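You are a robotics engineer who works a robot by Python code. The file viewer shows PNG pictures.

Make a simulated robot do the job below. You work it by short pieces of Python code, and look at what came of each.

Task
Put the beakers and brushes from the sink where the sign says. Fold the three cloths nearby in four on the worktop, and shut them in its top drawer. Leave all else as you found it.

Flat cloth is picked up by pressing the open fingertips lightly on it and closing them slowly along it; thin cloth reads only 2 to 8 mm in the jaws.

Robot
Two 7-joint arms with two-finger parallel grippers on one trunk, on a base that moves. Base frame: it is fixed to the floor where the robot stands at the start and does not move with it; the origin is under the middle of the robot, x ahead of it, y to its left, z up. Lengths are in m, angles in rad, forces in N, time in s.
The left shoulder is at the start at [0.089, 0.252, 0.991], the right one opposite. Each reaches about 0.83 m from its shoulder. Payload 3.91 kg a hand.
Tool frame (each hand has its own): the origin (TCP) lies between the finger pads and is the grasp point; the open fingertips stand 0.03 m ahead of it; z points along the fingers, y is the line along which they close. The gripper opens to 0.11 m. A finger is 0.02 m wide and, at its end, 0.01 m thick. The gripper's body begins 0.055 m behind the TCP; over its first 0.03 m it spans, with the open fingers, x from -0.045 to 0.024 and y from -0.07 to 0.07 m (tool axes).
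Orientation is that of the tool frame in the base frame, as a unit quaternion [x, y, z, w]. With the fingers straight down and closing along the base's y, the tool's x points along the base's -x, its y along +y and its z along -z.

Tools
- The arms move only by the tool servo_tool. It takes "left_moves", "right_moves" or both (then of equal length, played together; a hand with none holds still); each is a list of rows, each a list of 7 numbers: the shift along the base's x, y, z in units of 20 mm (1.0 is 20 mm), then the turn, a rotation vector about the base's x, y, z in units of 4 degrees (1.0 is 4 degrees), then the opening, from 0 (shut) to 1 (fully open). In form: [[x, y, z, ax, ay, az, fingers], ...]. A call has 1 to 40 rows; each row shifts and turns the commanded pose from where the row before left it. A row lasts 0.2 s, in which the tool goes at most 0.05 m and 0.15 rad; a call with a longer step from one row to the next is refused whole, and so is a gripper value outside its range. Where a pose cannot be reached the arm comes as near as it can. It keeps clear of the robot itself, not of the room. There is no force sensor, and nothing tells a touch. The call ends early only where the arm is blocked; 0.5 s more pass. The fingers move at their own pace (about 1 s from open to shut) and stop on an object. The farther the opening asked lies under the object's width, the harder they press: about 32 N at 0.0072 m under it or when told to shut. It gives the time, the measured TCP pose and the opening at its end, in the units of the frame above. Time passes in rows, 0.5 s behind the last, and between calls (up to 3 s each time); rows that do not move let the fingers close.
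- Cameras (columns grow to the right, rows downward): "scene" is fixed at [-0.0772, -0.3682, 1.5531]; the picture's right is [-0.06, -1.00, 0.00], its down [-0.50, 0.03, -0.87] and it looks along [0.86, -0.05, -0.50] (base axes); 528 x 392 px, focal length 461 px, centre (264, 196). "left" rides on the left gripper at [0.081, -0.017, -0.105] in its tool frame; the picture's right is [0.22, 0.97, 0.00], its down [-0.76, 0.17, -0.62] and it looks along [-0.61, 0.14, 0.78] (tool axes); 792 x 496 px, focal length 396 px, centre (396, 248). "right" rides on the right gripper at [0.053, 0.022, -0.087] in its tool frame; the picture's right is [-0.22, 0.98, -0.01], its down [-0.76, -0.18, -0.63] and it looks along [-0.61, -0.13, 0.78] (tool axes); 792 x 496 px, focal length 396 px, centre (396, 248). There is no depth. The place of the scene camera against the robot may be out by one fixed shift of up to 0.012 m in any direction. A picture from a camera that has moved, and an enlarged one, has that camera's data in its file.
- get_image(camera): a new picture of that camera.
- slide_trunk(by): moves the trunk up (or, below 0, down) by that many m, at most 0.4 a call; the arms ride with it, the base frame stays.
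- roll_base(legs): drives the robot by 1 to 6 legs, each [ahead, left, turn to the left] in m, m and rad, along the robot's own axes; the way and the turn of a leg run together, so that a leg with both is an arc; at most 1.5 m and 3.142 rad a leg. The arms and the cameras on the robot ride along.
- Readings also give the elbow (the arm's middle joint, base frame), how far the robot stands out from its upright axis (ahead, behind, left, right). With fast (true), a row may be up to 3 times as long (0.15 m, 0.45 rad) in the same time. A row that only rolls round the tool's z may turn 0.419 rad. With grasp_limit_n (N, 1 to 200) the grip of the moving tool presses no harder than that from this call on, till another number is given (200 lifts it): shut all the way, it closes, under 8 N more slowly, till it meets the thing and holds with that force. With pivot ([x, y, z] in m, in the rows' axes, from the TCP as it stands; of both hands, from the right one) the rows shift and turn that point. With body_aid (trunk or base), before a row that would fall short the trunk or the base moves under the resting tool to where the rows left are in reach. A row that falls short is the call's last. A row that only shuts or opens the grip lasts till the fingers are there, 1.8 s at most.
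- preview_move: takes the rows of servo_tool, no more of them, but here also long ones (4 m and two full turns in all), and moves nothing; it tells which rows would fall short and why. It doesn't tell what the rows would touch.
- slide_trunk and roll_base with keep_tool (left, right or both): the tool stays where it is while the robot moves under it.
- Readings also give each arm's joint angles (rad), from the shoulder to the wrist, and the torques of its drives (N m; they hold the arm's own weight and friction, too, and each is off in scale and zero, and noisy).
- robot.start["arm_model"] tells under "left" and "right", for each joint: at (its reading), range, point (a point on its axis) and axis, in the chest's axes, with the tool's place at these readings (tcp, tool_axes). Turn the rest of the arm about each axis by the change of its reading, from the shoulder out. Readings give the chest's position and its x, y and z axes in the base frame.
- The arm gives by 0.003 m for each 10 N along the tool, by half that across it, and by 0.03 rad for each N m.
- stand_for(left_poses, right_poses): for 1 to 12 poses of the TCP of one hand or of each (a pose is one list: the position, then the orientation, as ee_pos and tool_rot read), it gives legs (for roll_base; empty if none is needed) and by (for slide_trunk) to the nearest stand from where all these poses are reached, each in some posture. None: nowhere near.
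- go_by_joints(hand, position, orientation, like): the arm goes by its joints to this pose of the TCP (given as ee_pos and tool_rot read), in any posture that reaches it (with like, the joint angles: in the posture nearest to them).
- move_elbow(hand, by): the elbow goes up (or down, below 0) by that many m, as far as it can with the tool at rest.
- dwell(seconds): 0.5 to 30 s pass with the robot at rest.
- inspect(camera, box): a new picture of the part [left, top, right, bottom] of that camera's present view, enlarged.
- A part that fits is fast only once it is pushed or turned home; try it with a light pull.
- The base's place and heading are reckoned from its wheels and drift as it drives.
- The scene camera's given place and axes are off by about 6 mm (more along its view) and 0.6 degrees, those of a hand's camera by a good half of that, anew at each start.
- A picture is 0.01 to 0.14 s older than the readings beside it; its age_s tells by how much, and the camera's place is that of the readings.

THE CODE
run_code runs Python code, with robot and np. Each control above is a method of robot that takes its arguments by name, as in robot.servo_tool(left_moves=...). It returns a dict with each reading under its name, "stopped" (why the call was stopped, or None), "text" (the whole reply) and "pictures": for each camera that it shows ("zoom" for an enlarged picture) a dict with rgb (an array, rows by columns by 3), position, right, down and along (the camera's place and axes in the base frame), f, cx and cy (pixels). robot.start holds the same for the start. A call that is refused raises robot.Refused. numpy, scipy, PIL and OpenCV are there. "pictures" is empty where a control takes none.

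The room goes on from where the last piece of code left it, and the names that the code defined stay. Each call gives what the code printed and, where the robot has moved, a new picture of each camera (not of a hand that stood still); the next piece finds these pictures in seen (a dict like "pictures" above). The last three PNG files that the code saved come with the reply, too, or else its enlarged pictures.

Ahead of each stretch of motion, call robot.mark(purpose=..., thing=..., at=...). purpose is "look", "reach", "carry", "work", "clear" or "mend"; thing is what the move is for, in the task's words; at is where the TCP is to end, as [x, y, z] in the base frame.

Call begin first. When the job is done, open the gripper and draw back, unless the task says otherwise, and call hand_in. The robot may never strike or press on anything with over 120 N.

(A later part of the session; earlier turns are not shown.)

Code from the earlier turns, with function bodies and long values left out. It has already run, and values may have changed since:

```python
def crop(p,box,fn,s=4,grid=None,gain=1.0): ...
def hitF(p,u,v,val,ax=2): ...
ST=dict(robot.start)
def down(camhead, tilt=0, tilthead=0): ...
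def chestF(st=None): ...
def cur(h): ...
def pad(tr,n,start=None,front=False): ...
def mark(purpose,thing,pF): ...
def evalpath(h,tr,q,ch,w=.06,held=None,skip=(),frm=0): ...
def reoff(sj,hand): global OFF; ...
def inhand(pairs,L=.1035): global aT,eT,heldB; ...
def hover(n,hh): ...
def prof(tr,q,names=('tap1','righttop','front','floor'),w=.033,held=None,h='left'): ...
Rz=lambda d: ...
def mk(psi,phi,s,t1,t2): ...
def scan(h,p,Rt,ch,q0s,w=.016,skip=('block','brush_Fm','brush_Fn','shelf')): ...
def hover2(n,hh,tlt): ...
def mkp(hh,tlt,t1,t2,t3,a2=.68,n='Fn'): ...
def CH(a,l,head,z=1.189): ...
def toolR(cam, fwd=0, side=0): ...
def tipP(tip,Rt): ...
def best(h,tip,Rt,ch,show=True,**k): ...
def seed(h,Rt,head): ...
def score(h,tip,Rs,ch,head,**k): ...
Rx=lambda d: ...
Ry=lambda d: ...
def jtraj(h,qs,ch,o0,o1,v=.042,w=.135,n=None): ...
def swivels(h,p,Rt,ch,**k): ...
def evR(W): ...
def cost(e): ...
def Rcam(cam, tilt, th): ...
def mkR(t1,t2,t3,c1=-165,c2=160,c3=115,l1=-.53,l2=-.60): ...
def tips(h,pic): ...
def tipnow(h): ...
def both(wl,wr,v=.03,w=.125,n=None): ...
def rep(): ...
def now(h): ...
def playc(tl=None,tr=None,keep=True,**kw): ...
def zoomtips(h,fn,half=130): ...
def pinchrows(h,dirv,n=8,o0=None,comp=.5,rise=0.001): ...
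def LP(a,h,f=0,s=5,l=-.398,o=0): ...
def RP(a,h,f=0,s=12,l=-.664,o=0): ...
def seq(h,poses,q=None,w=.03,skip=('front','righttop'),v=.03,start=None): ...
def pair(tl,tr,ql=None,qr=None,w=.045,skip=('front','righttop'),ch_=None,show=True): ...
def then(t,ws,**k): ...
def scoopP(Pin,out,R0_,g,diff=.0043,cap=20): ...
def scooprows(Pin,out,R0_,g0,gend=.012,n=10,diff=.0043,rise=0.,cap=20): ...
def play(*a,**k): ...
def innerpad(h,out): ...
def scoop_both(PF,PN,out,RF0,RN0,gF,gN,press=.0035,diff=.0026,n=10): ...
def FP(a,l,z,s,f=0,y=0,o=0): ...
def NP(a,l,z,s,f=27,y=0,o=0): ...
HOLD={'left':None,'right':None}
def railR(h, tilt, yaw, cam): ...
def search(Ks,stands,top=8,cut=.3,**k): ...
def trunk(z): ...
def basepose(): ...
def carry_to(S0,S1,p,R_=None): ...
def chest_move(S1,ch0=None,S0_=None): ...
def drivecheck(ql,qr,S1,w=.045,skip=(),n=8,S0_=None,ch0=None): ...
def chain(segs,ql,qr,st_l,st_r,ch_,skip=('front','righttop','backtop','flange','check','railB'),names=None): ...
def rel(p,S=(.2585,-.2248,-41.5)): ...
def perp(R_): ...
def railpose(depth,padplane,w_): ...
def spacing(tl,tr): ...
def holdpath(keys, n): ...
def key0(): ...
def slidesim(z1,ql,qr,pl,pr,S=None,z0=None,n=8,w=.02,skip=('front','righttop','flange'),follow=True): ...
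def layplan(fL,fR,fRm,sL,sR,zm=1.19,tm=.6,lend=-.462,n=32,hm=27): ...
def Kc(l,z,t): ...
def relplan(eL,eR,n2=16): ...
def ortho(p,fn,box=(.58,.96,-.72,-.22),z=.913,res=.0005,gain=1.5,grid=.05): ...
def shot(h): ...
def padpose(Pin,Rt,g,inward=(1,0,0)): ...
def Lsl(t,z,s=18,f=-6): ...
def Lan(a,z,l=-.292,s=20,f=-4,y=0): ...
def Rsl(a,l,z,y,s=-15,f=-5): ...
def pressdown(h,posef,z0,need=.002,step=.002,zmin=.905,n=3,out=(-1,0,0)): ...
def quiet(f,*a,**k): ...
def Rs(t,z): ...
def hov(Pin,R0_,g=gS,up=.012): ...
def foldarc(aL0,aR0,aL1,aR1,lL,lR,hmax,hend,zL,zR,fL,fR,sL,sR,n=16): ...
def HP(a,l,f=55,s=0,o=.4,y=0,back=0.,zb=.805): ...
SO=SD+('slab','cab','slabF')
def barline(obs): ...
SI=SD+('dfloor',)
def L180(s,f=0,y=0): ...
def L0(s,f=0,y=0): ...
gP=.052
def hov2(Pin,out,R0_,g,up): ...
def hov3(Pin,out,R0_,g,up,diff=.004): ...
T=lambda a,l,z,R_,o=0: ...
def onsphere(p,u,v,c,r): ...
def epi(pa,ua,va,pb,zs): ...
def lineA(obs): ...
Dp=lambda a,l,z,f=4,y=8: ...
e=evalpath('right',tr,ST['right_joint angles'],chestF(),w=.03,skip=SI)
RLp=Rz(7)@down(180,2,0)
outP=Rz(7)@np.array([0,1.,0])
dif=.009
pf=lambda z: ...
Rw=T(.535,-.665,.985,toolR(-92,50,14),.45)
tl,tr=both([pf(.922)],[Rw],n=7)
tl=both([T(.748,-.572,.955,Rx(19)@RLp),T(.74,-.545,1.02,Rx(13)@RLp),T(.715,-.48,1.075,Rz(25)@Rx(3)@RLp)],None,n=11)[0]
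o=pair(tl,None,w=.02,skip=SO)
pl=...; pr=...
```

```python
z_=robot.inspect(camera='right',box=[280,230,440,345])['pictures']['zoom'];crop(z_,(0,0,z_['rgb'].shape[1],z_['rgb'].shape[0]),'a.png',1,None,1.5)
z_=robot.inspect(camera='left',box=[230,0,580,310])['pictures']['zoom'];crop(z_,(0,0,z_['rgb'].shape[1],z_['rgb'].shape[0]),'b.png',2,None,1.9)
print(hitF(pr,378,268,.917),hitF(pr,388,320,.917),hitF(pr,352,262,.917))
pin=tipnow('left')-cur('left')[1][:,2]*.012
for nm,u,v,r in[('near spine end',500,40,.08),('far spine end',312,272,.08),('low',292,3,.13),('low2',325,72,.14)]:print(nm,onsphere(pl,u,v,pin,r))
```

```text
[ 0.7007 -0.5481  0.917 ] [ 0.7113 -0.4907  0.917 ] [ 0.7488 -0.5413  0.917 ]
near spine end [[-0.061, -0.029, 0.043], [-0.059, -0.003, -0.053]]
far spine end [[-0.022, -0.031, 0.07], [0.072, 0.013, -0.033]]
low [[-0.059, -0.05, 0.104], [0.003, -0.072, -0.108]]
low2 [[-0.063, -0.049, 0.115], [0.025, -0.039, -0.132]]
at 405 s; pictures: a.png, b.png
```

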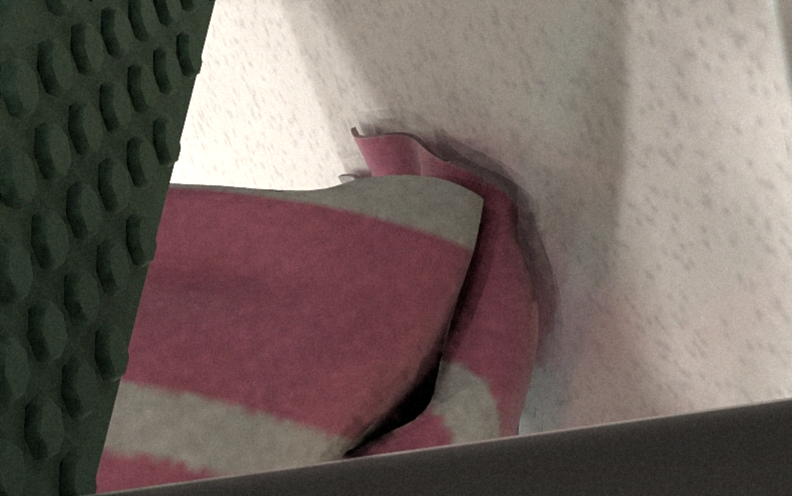

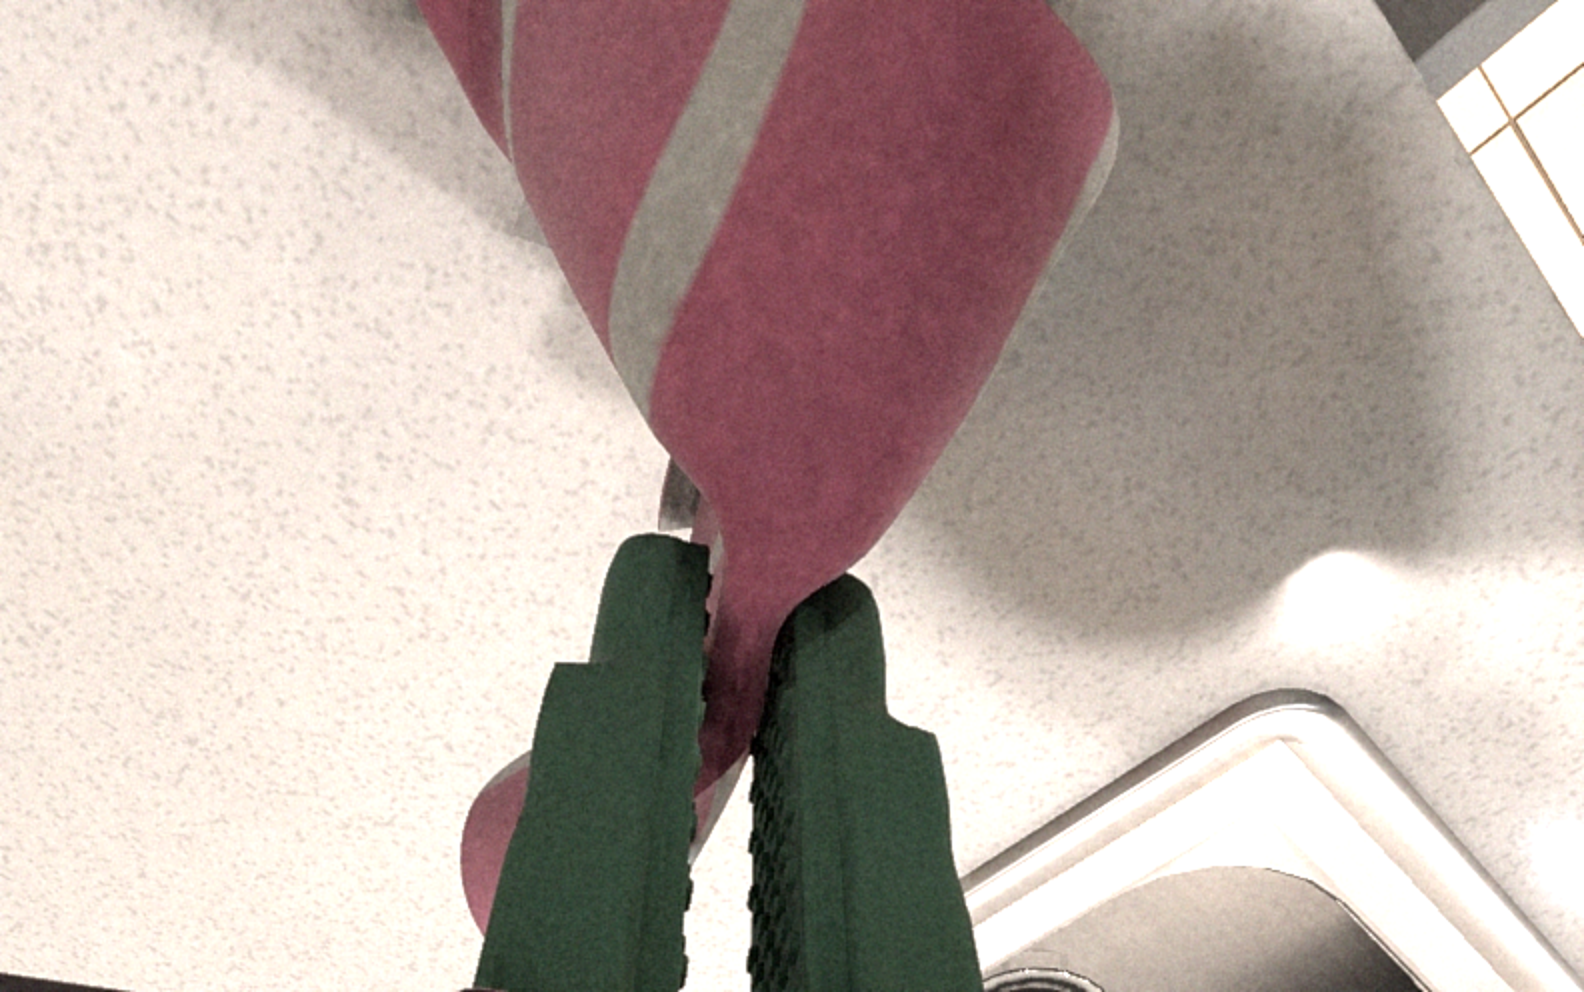

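```python
def Lp(a,l,z,f,s=8,o=0): return T(a,l,z,toolR(-90,f,s),o)
tl=both([T(.775,-.44,1.098,toolR(-115,0,8)),Lp(.835,-.415,1.10,-6,10)],None,n=10)[0];o=pair(tl,None,w=.02,skip=SO)
t2=then(tl,[Lp(.805,-.42,1.062,-12),Lp(.755,-.432,1.01,-20),Lp(.705,-.445,.958,-22),Lp(.665,-.455,.934,-15),Lp(.648,-.46,.928,-10)],n=16);o2=pair(t2,None,o['left']['q'],None,w=.02,skip=SO)
for nm,h,tp,R_ in[('R end back-lean','right',(.43,-.61,.795),toolR(-90,-20,-8)),('R end back-lean 12','right',(.445,-.61,.80),toolR(-90,-12,-8)),('R start','right',(.56,-.61,.93),toolR(-90,15,-8)),('L end','left',(.43,-.49,.79),toolR(-90,-20,14))]:
    print(nm)
    for x in swivels(h,tipP(np.array(tp),R_),R_,chestF(),w=.03,skip=SI)[:3]:print('  ',round(x['sc'],2),x['q'].round(2).tolist(),x['el'].round(2).tolist(),'d %.3f b %.3f'%(x['d'],x['b']),x['wl'])
```

```text
left 10 [1.74, 0.31, -1.32, 1.01, -1.56, 1.64, -0.26] 0.131 ('tap1', 'elbow', 7) b 0.143 mg 0.35 err 0.000 q4 1.01-1.24
right 10 [0.44, 0.92, -0.46, 2.23, 0.53, -1.07, -1.14] 0.027 ('railR', 'elbow', 0) b 0.170 mg 0.29 err 0.000 q4 2.23-2.23
 apart 0.201 at row 0
left 16 [1.45, 0.2, -1.47, 1.38, -1.72, 1.38, 0.19] 0.092 ('dL', 'hand', 15) b 0.157 mg 0.36 err 0.000 q4 1.00-1.38
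right 16 [0.44, 0.92, -0.46, 2.23, 0.53, -1.07, -1.14] 0.027 ('railR', 'elbow', 0) b 0.170 mg 0.29 err 0.000 q4 2.23-2.23
 apart 0.175 at row 15
R end back-lean
   0.68 [0.86, 0.67, -1.02, 1.55, 1.1, -1.8, -1.41] [0.2, -0.65, 1.05] d 0.024 b 0.193 ('towel', 'elbow')
   0.44 [0.78, 0.63, -0.89, 1.55, 1.02, -1.88, -1.45] [0.2, -0.64, 1.03] d 0.038 b 0.181 ('towel', 'elbow')
   0.33 [0.94, 0.71, -1.16, 1.55, 1.19, -1.73, -1.38] [0.2, -0.67, 1.06] d 0.012 b 0.203 ('towel', 'elbow')
R end back-lean 12
   0.83 [0.78, 0.68, -0.89, 1.63, 1.04, -1.75, -1.44] [0.18, -0.65, 1.04] d 0.029 b 0.193 ('towel', 'elbow')
   0.62 [0.7, 0.63, -0.77, 1.63, 0.95, -1.82, -1.49] [0.18, -0.63, 1.02] d 0.042 b 0.178 ('towel', 'fore')
   0.43 [0.86, 0.73, -1.03, 1.63, 1.12, -1.68, -1.4] [0.19, -0.66, 1.05] d 0.015 b 0.205 ('towel', 'elbow')
R start
   0.92 [0.8, 0.56, -0.55, 1.8, 0.96, -1.73, -1.49] [0.22, -0.64, 1.03] d 0.041 b 0.174 ('towel', 'elbow')
   0.65 [0.75, 0.48, -0.44, 1.8, 0.88, -1.81, -1.55] [0.22, -0.61, 1.01] d 0.047 b 0.154 ('shelf', 'hand')
   0.65 [0.86, 0.64, -0.67, 1.8, 1.04, -1.65, -1.44] [0.21, -0.65, 1.05] d 0.023 b 0.192 ('towel', 'elbow')
L end
   1.18 [1.15, -0.05, -1.68, 1.37, -1.95, 1.01, 0.49] [0.63, -0.17, 1.06] d 0.044 b 0.106 ('slab', 'fore')
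   1.13 [1.24, -0.06, -1.8, 1.37, -1.86, 0.92, 0.53] [0.64, -0.18, 1.08] d 0.050 b 0.115 ('slab', 'fore')
   1.11 [1.06, -0.04, -1.57, 1.37, -2.04, 1.1, 0.45] [0.62, -0.16, 1.04] d 0.039 b 0.094 ('slab', 'fore')
at 405 s; pictures: none, as the robot has not moved
```

```python
mark('mend','pink cloth',(.65,-.46,.96));playc(tl,None);rep()
pl,pr=shot('left'),shot('right');crop(pl,(200,0,620,330),'b.png',2,50,1.8)
z_=robot.inspect(camera='scene',box=[170,130,300,230])['pictures']['zoom'];crop(z_,(0,0,z_['rgb'].shape[1],z_['rgb'].shape[0]),'a.png',1,None,1.7)
```

```text
t 407.4 stopped None
left F [ 0.8387 -0.4105  1.1303] z [-0.11 -0.17 -0.98] y [-0.99 -0.    0.11] open 0.0022 q [1.74, 0.3, -1.33, 1.0, -1.55, 1.64, -0.27] elb [ 0.74 -0.1   1.26]
right F [ 0.5126 -0.6579  1.004 ] z [ 0.74 -0.24 -0.63] y [-0.64  0.04 -0.77] open 0.0496 q [0.45, 0.92, -0.46, 2.22, 0.53, -1.08, -1.14] elb [ 0.07 -0.65  1.05]
base F [ 0.2822 -0.1798] -34.1 chest [ 0.2735 -0.1733  1.2538] tilt 9.9 out [0.67, 0.28, 0.4, 0.59] [-0.503, 0.012]
 miss left [ 0.6 -0.7  0.9] 0.22
 tip left [ 0.8355 -0.4157  1.1009] tq [22.5, 0.3, 6.0, 1.7, 0.1, -0.5, -0.2]
 tip right [ 0.5349 -0.6651  0.9852] tq [8.7, 7.4, 7.2, 5.1, -0.5, 0.7, -0.0]
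at 408 s; pictures: scene, left, b.png, a.png
```

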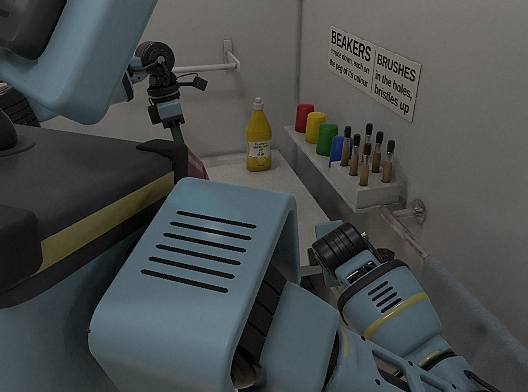

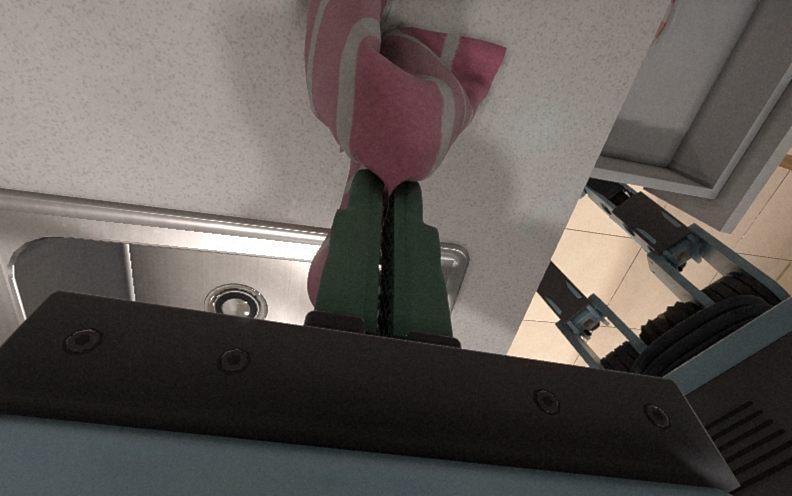

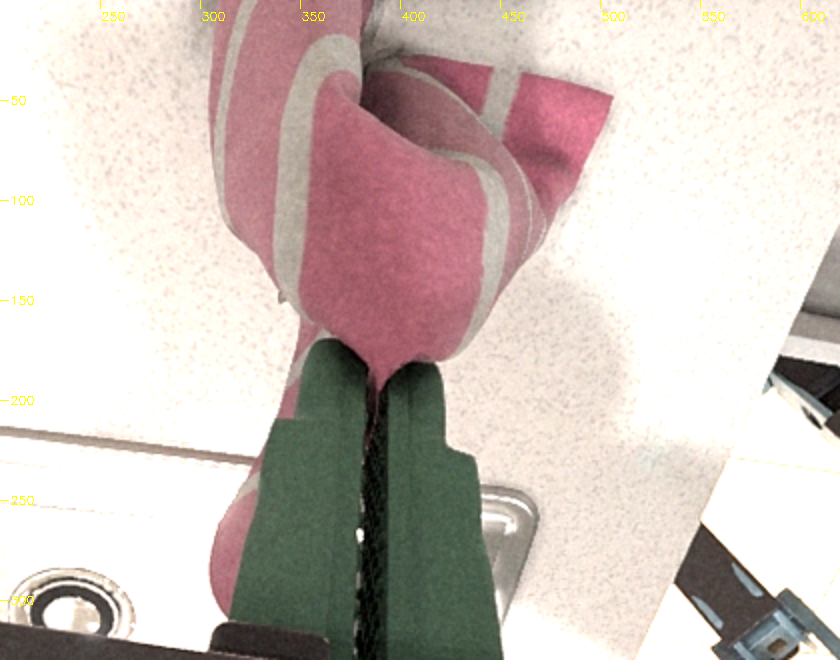

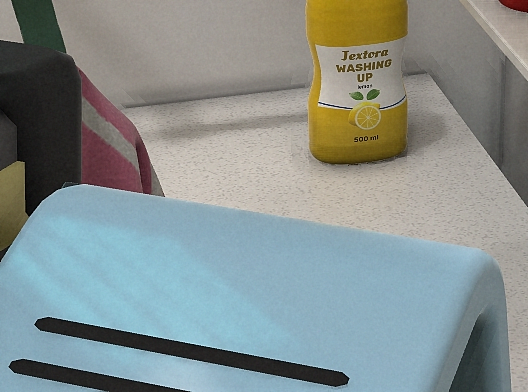

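```python
crop(pr,(100,100,500,400),'a.png',3,50,1.4)
z_=robot.inspect(camera='left',box=[270,0,540,170])['pictures']['zoom'];crop(z_,(0,0,z_['rgb'].shape[1],z_['rgb'].shape[0]),'b.png',2,None,1.9)
print([hitF(pl,u,v,.912)[:2].tolist() for u,v in[(505,48),(400,27),(475,115),(340,150),(310,5)]])
```

```text
[[0.7286, -0.4779], [0.8121, -0.4744], [0.7365, -0.4254], [0.8417, -0.3773], [0.8766, -0.4741]]
at 408 s; pictures: a.png, b.png
```

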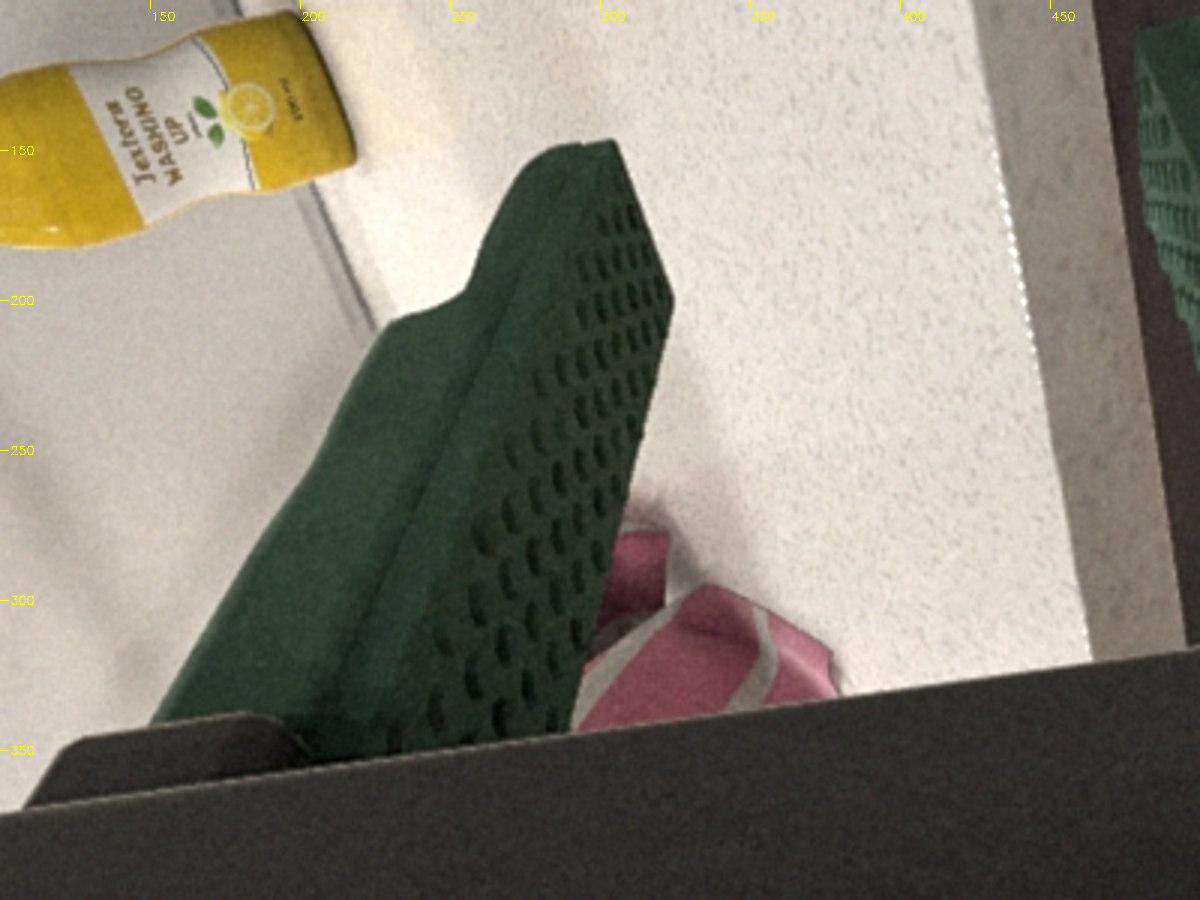

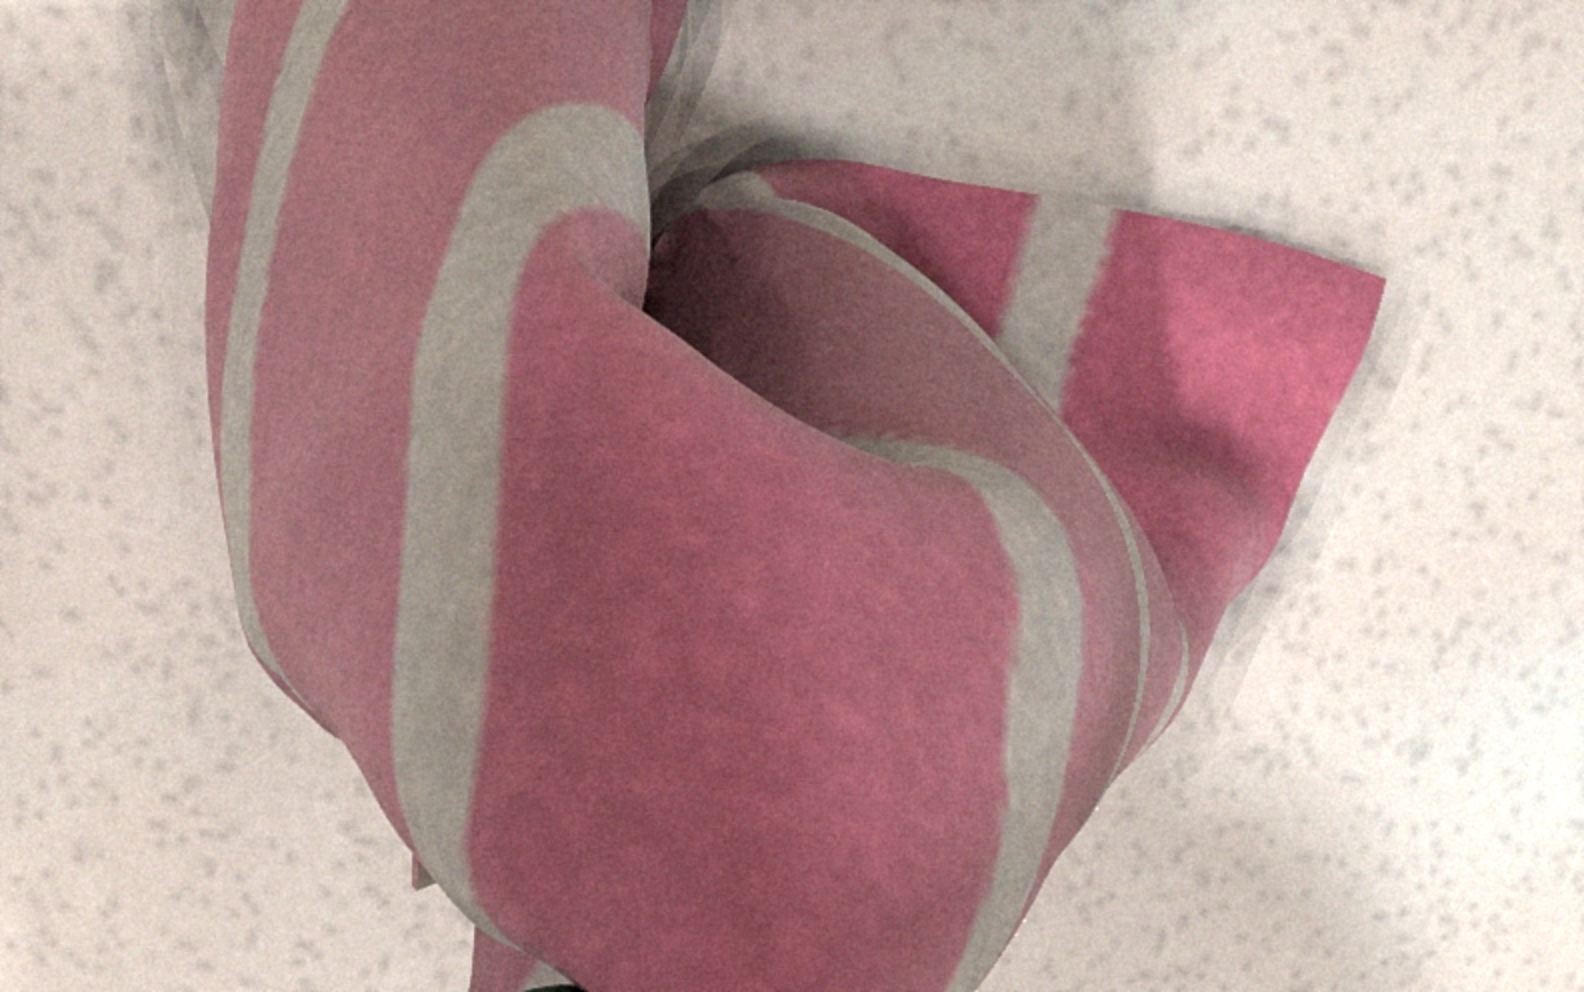

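```python
tr=both(None,[T(.63,-.61,1.01,toolR(-92,40,8),.4),T(.735,-.535,1.0,toolR(-92,25,5),.4)],n=9)[1];o=pair(None,tr,w=.05,skip=SI)
if o['dd']>.03 and o['right']['d']>.012:
    mark('mend','pink cloth',(.73,-.48,.95));playc(None,tr);rep();pr=shot('right');crop(pr,(100,0,700,380),'a.png',2,50,1.5);ortho(pr,'b.png',z=.918,box=(.62,1.0,-.65,-.28),gain=1.4)
```

```text
left 9 [1.74, 0.31, -1.33, 1.01, -1.55, 1.64, -0.26] 0.132 ('tap1', 'elbow', 0) b 0.167 mg 0.37 err 0.000 q4 1.01-1.01
right 9 [1.16, 0.19, -0.85, 1.49, 0.65, -1.62, -1.24] 0.021 ('towel', 'elbow', 1) b 0.142 mg 0.31 err 0.000 q4 1.49-2.21
 apart 0.106 at row 8
t 410.4 stopped None
left F [ 0.8385 -0.4106  1.1302] z [-0.11 -0.17 -0.98] y [-0.99 -0.    0.11] open 0.0022 q [1.74, 0.3, -1.33, 1.0, -1.55, 1.64, -0.27] elb [ 0.74 -0.1   1.26]
right F [ 0.722  -0.5327  1.027 ] z [ 0.42 -0.09 -0.9 ] y [-0.91  0.03 -0.42] open 0.0435 q [1.16, 0.19, -0.85, 1.49, 0.66, -1.62, -1.24] elb [ 0.36 -0.59  1.08]
base F [ 0.2821 -0.1798] -34.1 chest [ 0.2733 -0.1734  1.2538] tilt 9.9 out [0.67, 0.28, 0.4, 0.37] [-0.503, 0.012]
 miss right [-0.3 -0.3 -0.1] 0.1
 tip left [ 0.8353 -0.4158  1.1008] tq [21.6, 0.4, 6.1, 1.6, 0.3, -0.4, -0.4]
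 tip right [ 0.7346 -0.5353  0.9999] tq [17.9, -1.4, 6.7, 5.4, -0.3, 0.5, -0.0]
at 410 s; pictures: scene, right, a.png, b.png
```

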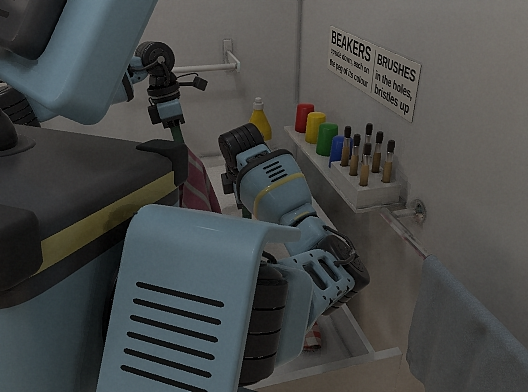

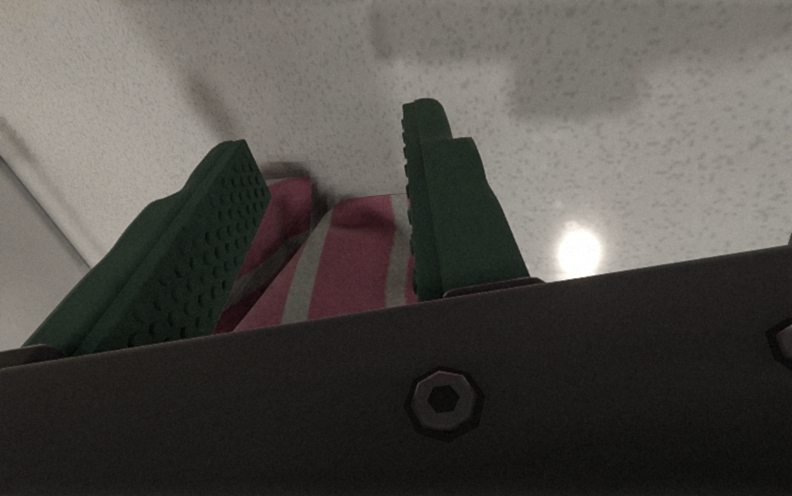

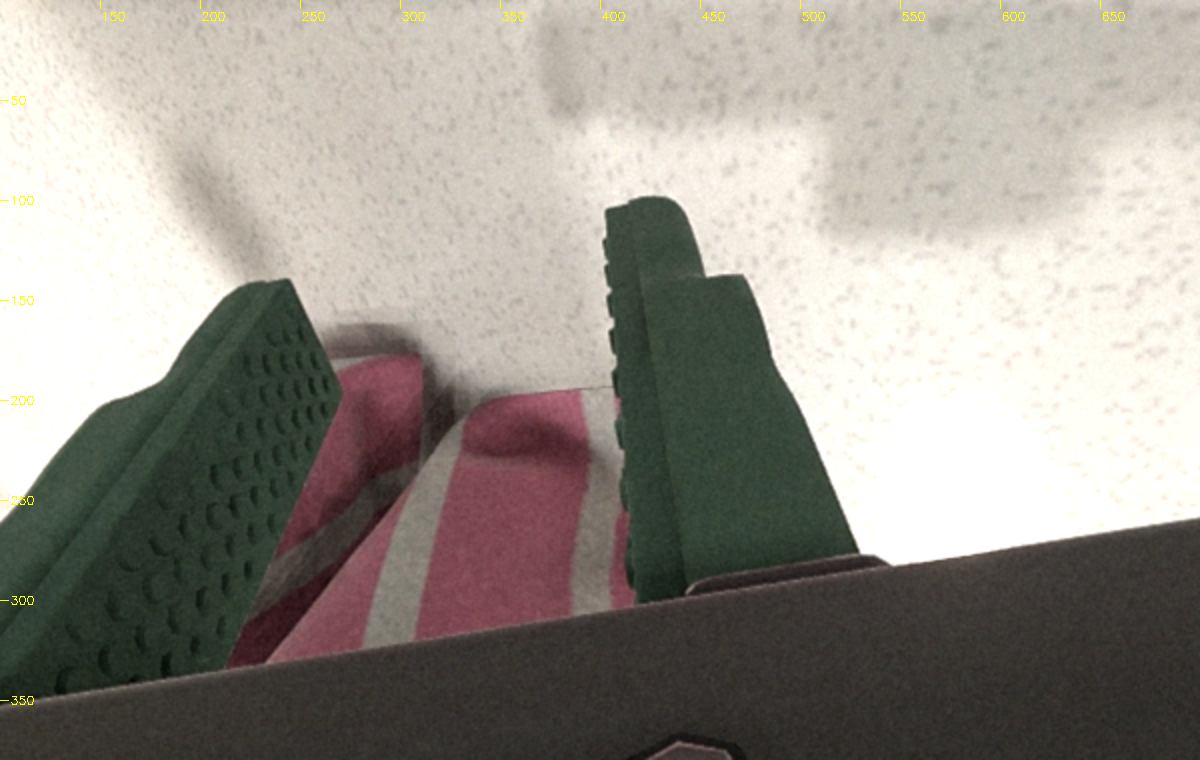

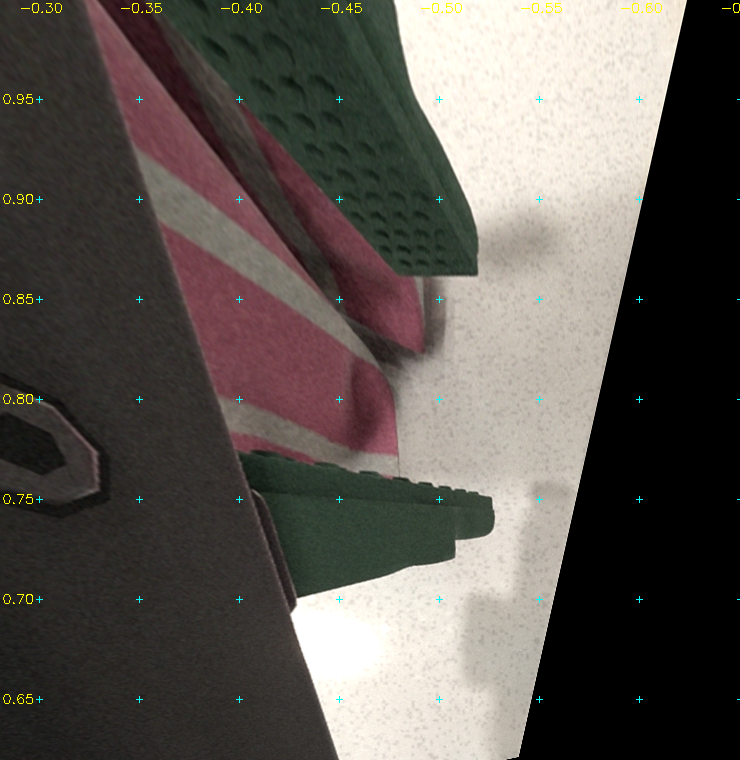

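```python
g1=.034/.11
C1p=lambda z:NP(.746,-.454,z,0,20,0,g1)
tr=both(None,[T(.735,-.50,.985,toolR(-140,22,3),.35),C1p(.958),C1p(.933)],n=13)[1];o=pair(None,tr,w=.034,skip=SO)
if o['dd']>.03 and o['right']['d']>.012 and o['right']['err']<.001:
    playc(None,tr);rep();pr=shot('right');pl=shot('left');zoomtips('right','a.png',200);ortho(pr,'b.png',z=.917,box=(.66,.9,-.56,-.34),res=.0003,gain=1.4)
```

```text
left 13 [1.74, 0.31, -1.33, 1.01, -1.55, 1.64, -0.26] 0.132 ('tap1', 'elbow', 0) b 0.167 mg 0.37 err 0.000 q4 1.01-1.01
right 13 [0.92, -0.15, -0.59, 1.35, 0.29, -1.69, 0.09] 0.077 ('dfront', 'elbow', 12) b 0.080 mg 0.23 err 0.000 q4 1.35-1.49
 apart 0.077 at row 10
t 413.6 stopped None
left F [ 0.8386 -0.4104  1.1303] z [-0.11 -0.17 -0.98] y [-0.99 -0.    0.11] open 0.0022 q [1.74, 0.3, -1.33, 1.0, -1.55, 1.64, -0.27] elb [ 0.74 -0.1   1.26]
right F [ 0.7356 -0.4541  0.9611] z [ 0.34 -0.   -0.94] y [ 0.  1. -0.] open 0.0336 q [0.92, -0.15, -0.6, 1.35, 0.3, -1.69, 0.09] elb [ 0.38 -0.47  1.03]
base F [ 0.2822 -0.1798] -34.1 chest [ 0.2735 -0.1732  1.2538] tilt 9.9 out [0.67, 0.28, 0.4, 0.31] [-0.503, 0.012]
 miss right [-0.1 -0.1 -0.1] 0.1
 tip left [ 0.8355 -0.4156  1.1009] tq [22.5, -0.1, 6.0, 1.2, 0.4, -0.4, -0.3]
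 tip right [ 0.7459 -0.4542  0.9329] tq [15.6, -5.0, 2.9, 7.6, -0.1, 0.3, -0.0]
at 414 s; pictures: scene, right, a.png, b.png
```

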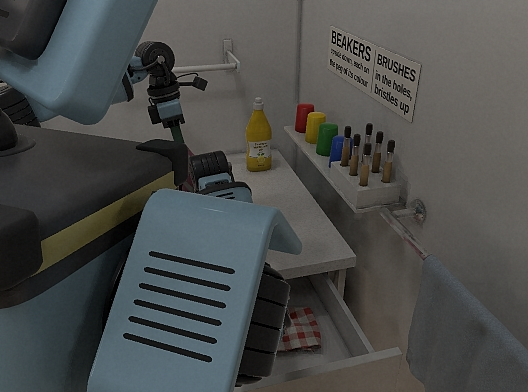

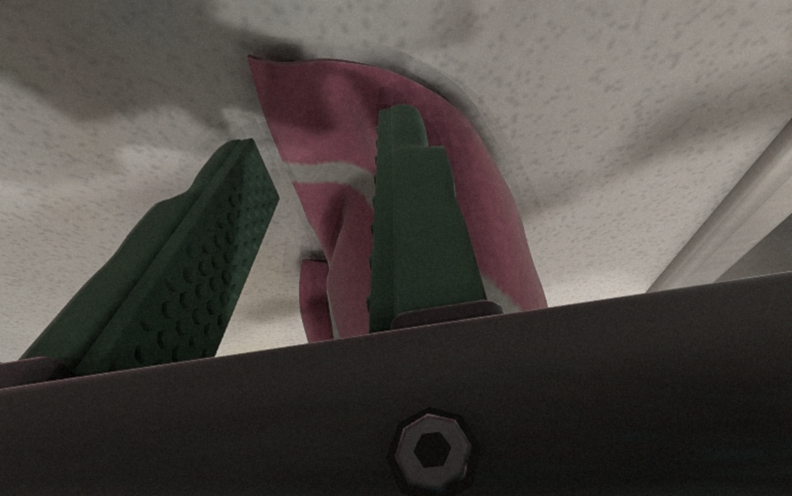

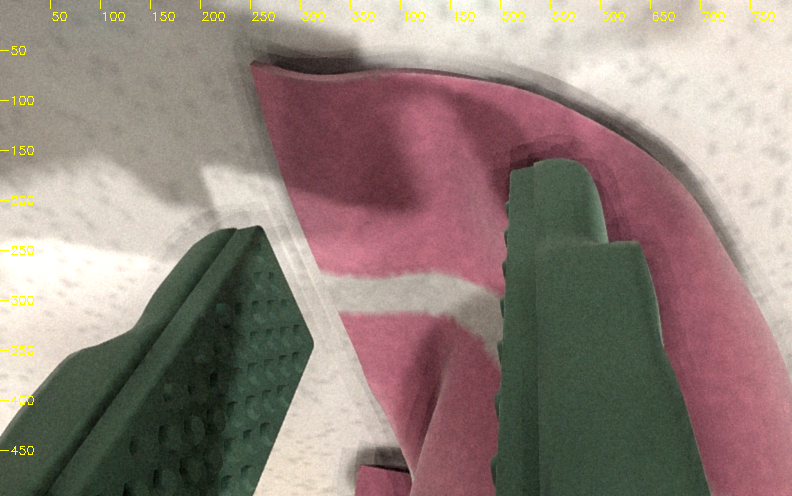

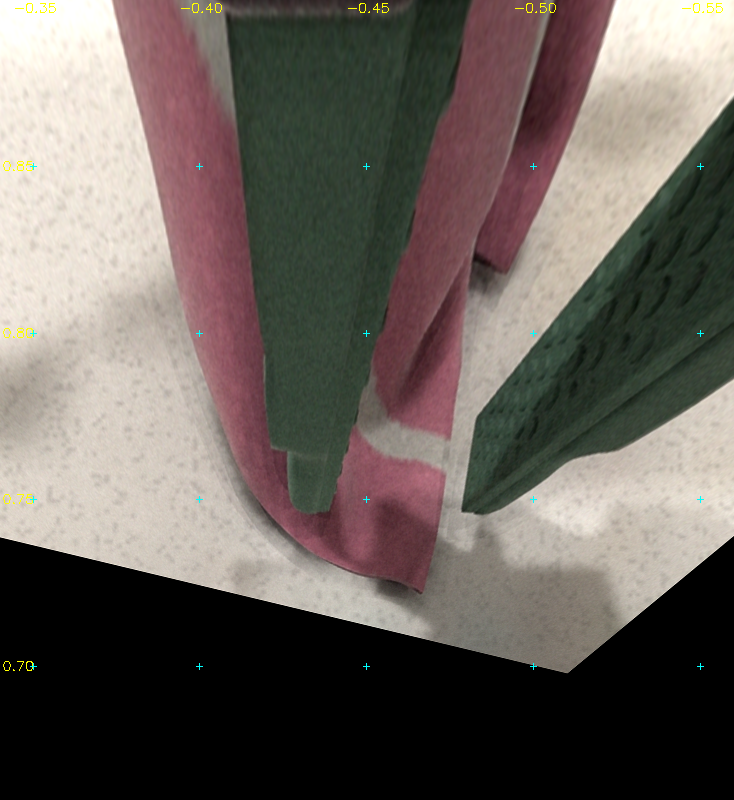

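```python
g1=.029/.11
zc,m=quiet(pressdown,'right',lambda z:NP(.741,-.449,z,0,20,0,g1),.9168,need=.0026,step=.0015,zmin=.911,n=3);print(zc,m)
if m>.002:
    playc(None,pinchrows('right',(0,1,0),n=6),grasp_limit_n=200)
rep();zoomtips('right','a.png',200);
```

```text
0.9153 0.0028092213764228102
t 417.5 stopped None
left F [ 0.8384 -0.4103  1.1302] z [-0.11 -0.17 -0.98] y [-0.99 -0.    0.11] open 0.0022 q [1.74, 0.3, -1.33, 1.0, -1.55, 1.64, -0.27] elb [ 0.74 -0.1   1.26]
right F [ 0.7308 -0.4349  0.9464] z [ 0.34 -0.   -0.94] y [ 0.  1. -0.] open 0.0019 q [0.87, -0.16, -0.62, 1.37, 0.27, -1.67, 0.12] elb [ 0.38 -0.46  1.02]
base F [ 0.2822 -0.1798] -34.1 chest [ 0.2732 -0.1732  1.2538] tilt 9.9 out [0.67, 0.28, 0.4, 0.32] [-0.503, 0.012]
 miss right [ 0.1 -0.4  1.9] 0.1
 tip left [ 0.8353 -0.4155  1.1008] tq [22.8, -0.0, 5.3, 1.3, 0.2, -0.4, -0.2]
 tip right [ 0.7411 -0.4349  0.9182] tq [13.3, -5.7, 2.0, 6.1, 0.0, 0.1, -0.0]
at 418 s; pictures: scene, right, a.png
```

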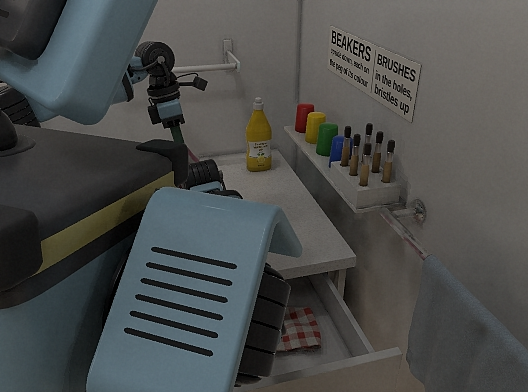

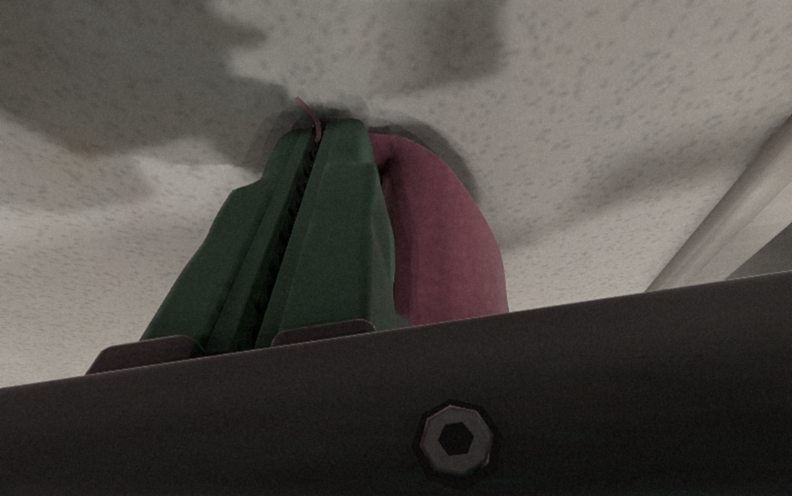

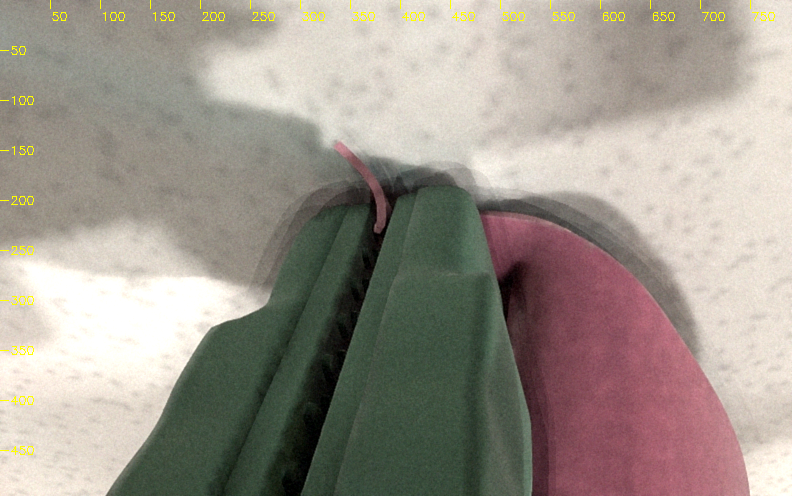

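```python
tl,tr=both([Lp(.85,-.36,1.03,0,10),Lp(.862,-.315,.965,4,12)],[NP(.735,-.44,.935,0,20),NP(.685,-.46,.94,0,22)],n=9)
tl+=[(tl[-1][0],tl[-1][1],.3)];tl+=then(tl,[Lp(.862,-.325,1.0,5,12,.32),Lp(.85,-.44,1.01,6,14,.32)],n=8)
o=pair(tl,tr,w=.034,skip=SO)
if o['dd']>.03:
    playc(tl,pad(tr,len(tl)));rep();pl=shot('left');ortho(pl,'b.png',z=.912,box=(.66,1.0,-.6,-.24),res=.0004,gain=1.4)
```

```text
left 18 [1.61, 0.33, -1.41, 1.13, -1.79, 1.36, -0.19] 0.069 ('tap1', 'fore', 8) b 0.171 mg 0.39 err 0.000 q4 1.06-1.48
right 18 [0.77, -0.04, -0.58, 1.68, 0.3, -1.8, 0.11] 0.041 ('dfront', 'elbow', 8) b 0.058 mg 0.20 err 0.000 q4 1.38-1.68
 apart 0.089 at row 1
t 421.9 stopped None
left F [ 0.8476 -0.4333  1.0394] z [ 0.1  -0.24 -0.97] y [-0.99 -0.01 -0.1 ] open 0.0352 q [1.61, 0.32, -1.4, 1.12, -1.8, 1.37, -0.19] elb [ 0.74 -0.09  1.21]
right F [ 0.6738 -0.4599  0.968 ] z [ 0.37 -0.   -0.93] y [0. 1. 0.] open 0.0019 q [0.76, -0.05, -0.57, 1.68, 0.29, -1.82, 0.1] elb [ 0.34 -0.48  0.99]
base F [ 0.2822 -0.1798] -34.1 chest [ 0.2735 -0.1737  1.2536] tilt 9.9 out [0.66, 0.28, 0.4, 0.32] [-0.503, 0.012]
 miss left [ 0.6 -0.6  0.5] 0.43
 miss right [0.1 0.1 0.2] 0.42
 tip left [ 0.8506 -0.4405  1.0104] tq [22.4, 0.9, 6.2, 1.8, 0.1, -0.6, -0.3]
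 tip right [ 0.6849 -0.4599  0.9401] tq [13.8, -4.5, 2.9, 7.0, -0.1, 0.4, -0.0]
at 422 s; pictures: scene, right, left, b.png
```

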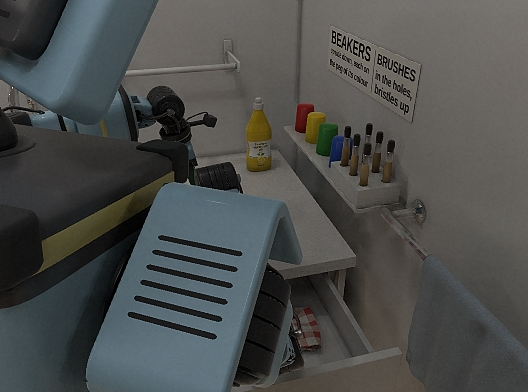

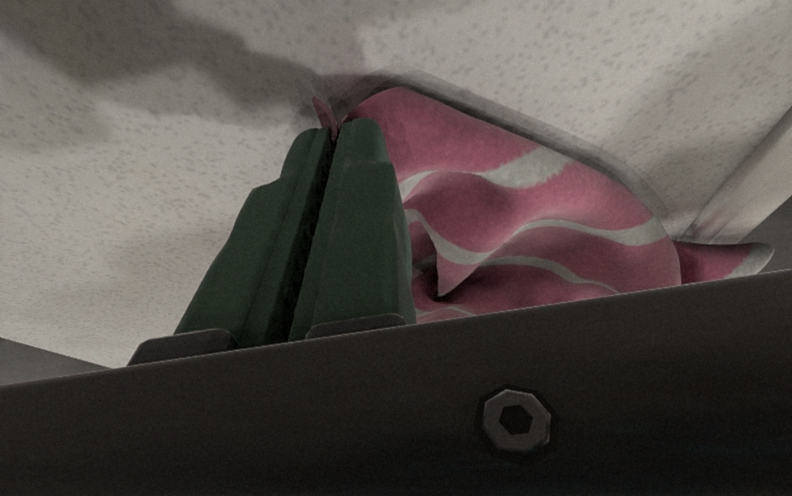

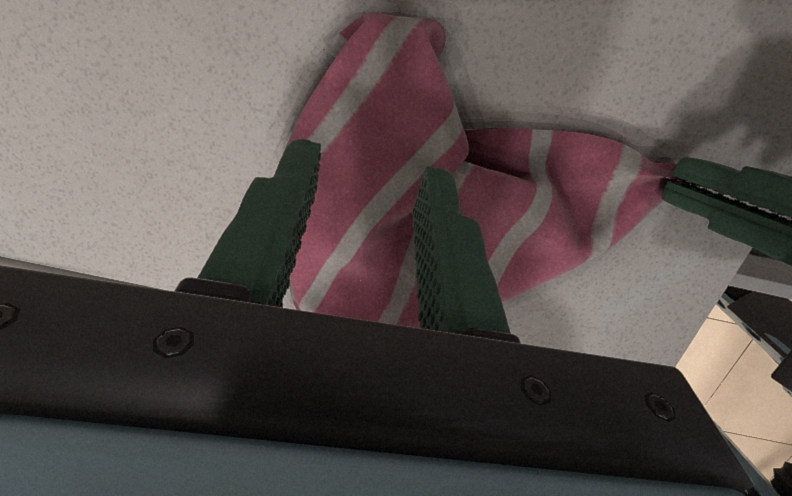

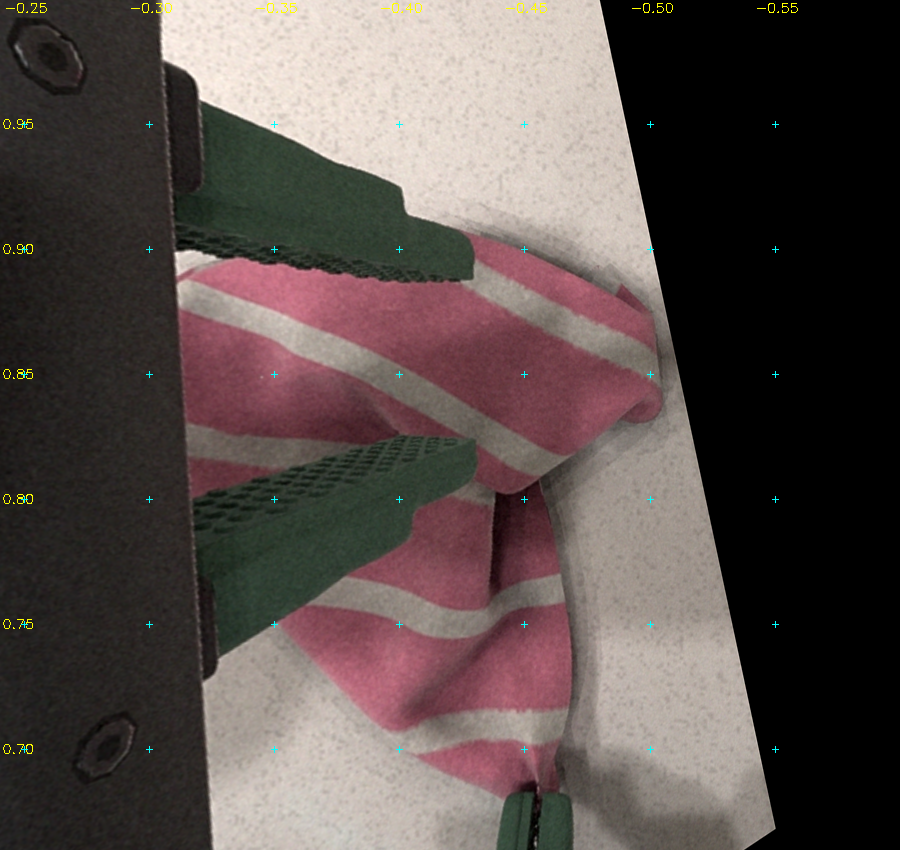

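```python
z_=robot.inspect(camera='left',box=[280,0,540,200])['pictures']['zoom'];crop(z_,(0,0,z_['rgb'].shape[1],z_['rgb'].shape[0]),'a.png',2,50,2.)
```

```text
at 422 s; pictures: a.png
```

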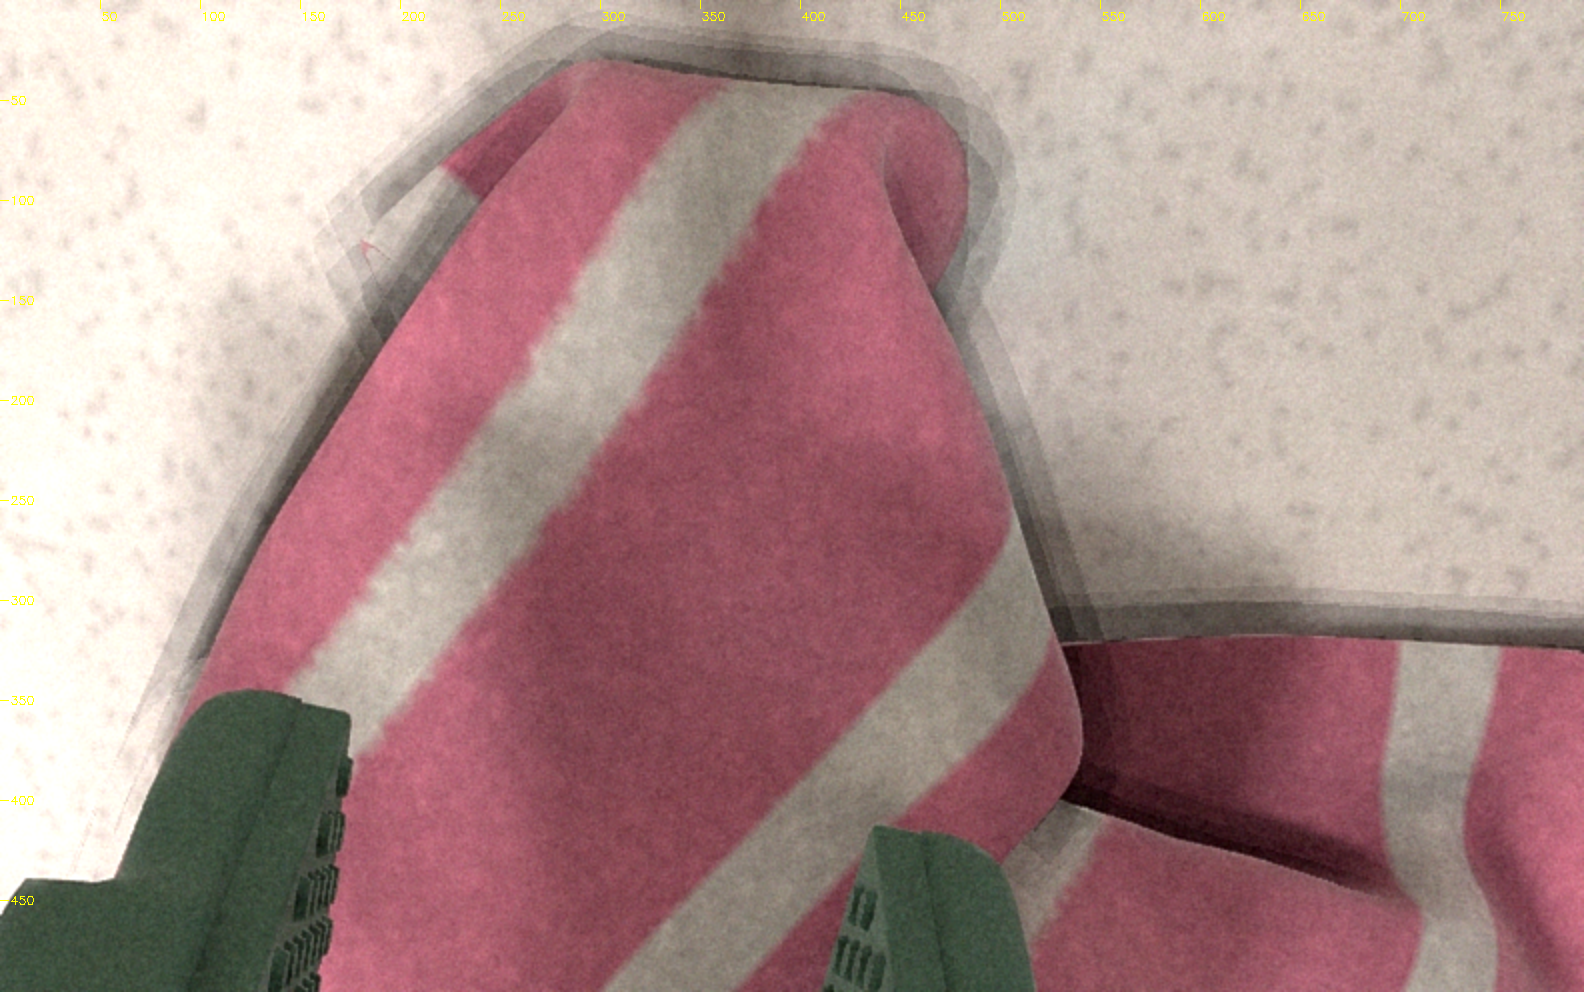

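```python
tr=both(None,[NP(.62,-.47,.94,0,26),NP(.555,-.485,.94,0,30)],n=9)[1];o=pair(None,tr,w=.01,skip=SI)
if o['right']['d']>.012 and o['right']['mg']>.05 and o['right']['b']>.03:
    playc(None,tr);rep();pl=shot('left');ortho(pl,'b.png',z=.912,box=(.60,.96,-.6,-.24),res=.0004,gain=1.4)
```

```text
left 9 [1.6, 0.33, -1.4, 1.14, -1.8, 1.37, -0.19] 0.095 ('slab', 'hand', 0) b 0.173 mg 0.64 err 0.000 q4 1.14-1.14
right 9 [0.42, 0.21, -0.46, 2.25, 0.35, -1.81, 0.08] 0.024 ('slab', 'hand', 3) b 0.038 mg 0.17 err 0.000 q4 1.74-2.25
 apart 0.115 at row 0
t 424.2 stopped None
left F [ 0.8474 -0.433   1.0392] z [ 0.1  -0.24 -0.97] y [-0.99 -0.01 -0.1 ] open 0.0352 q [1.6, 0.32, -1.4, 1.13, -1.8, 1.37, -0.19] elb [ 0.74 -0.09  1.21]
right F [ 0.5397 -0.4845  0.9664] z [ 0.5   0.   -0.87] y [-0.  1.  0.] open 0.0019 q [0.42, 0.22, -0.46, 2.25, 0.36, -1.81, 0.09] elb [ 0.2  -0.5   0.94]
base F [ 0.2822 -0.1798] -34.1 chest [ 0.2734 -0.1736  1.2536] tilt 9.9 out [0.66, 0.28, 0.4, 0.38] [-0.503, 0.012]
 miss right [-0.3  0.5  0.4] 0.08
 tip left [ 0.8505 -0.4401  1.0102] tq [22.1, -0.6, 6.6, 1.6, 0.0, -0.5, -0.3]
 tip right [ 0.5547 -0.4845  0.9404] tq [9.4, -1.0, 2.8, 6.2, -0.1, 0.5, -0.0]
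at 424 s; pictures: scene, right, b.png
```

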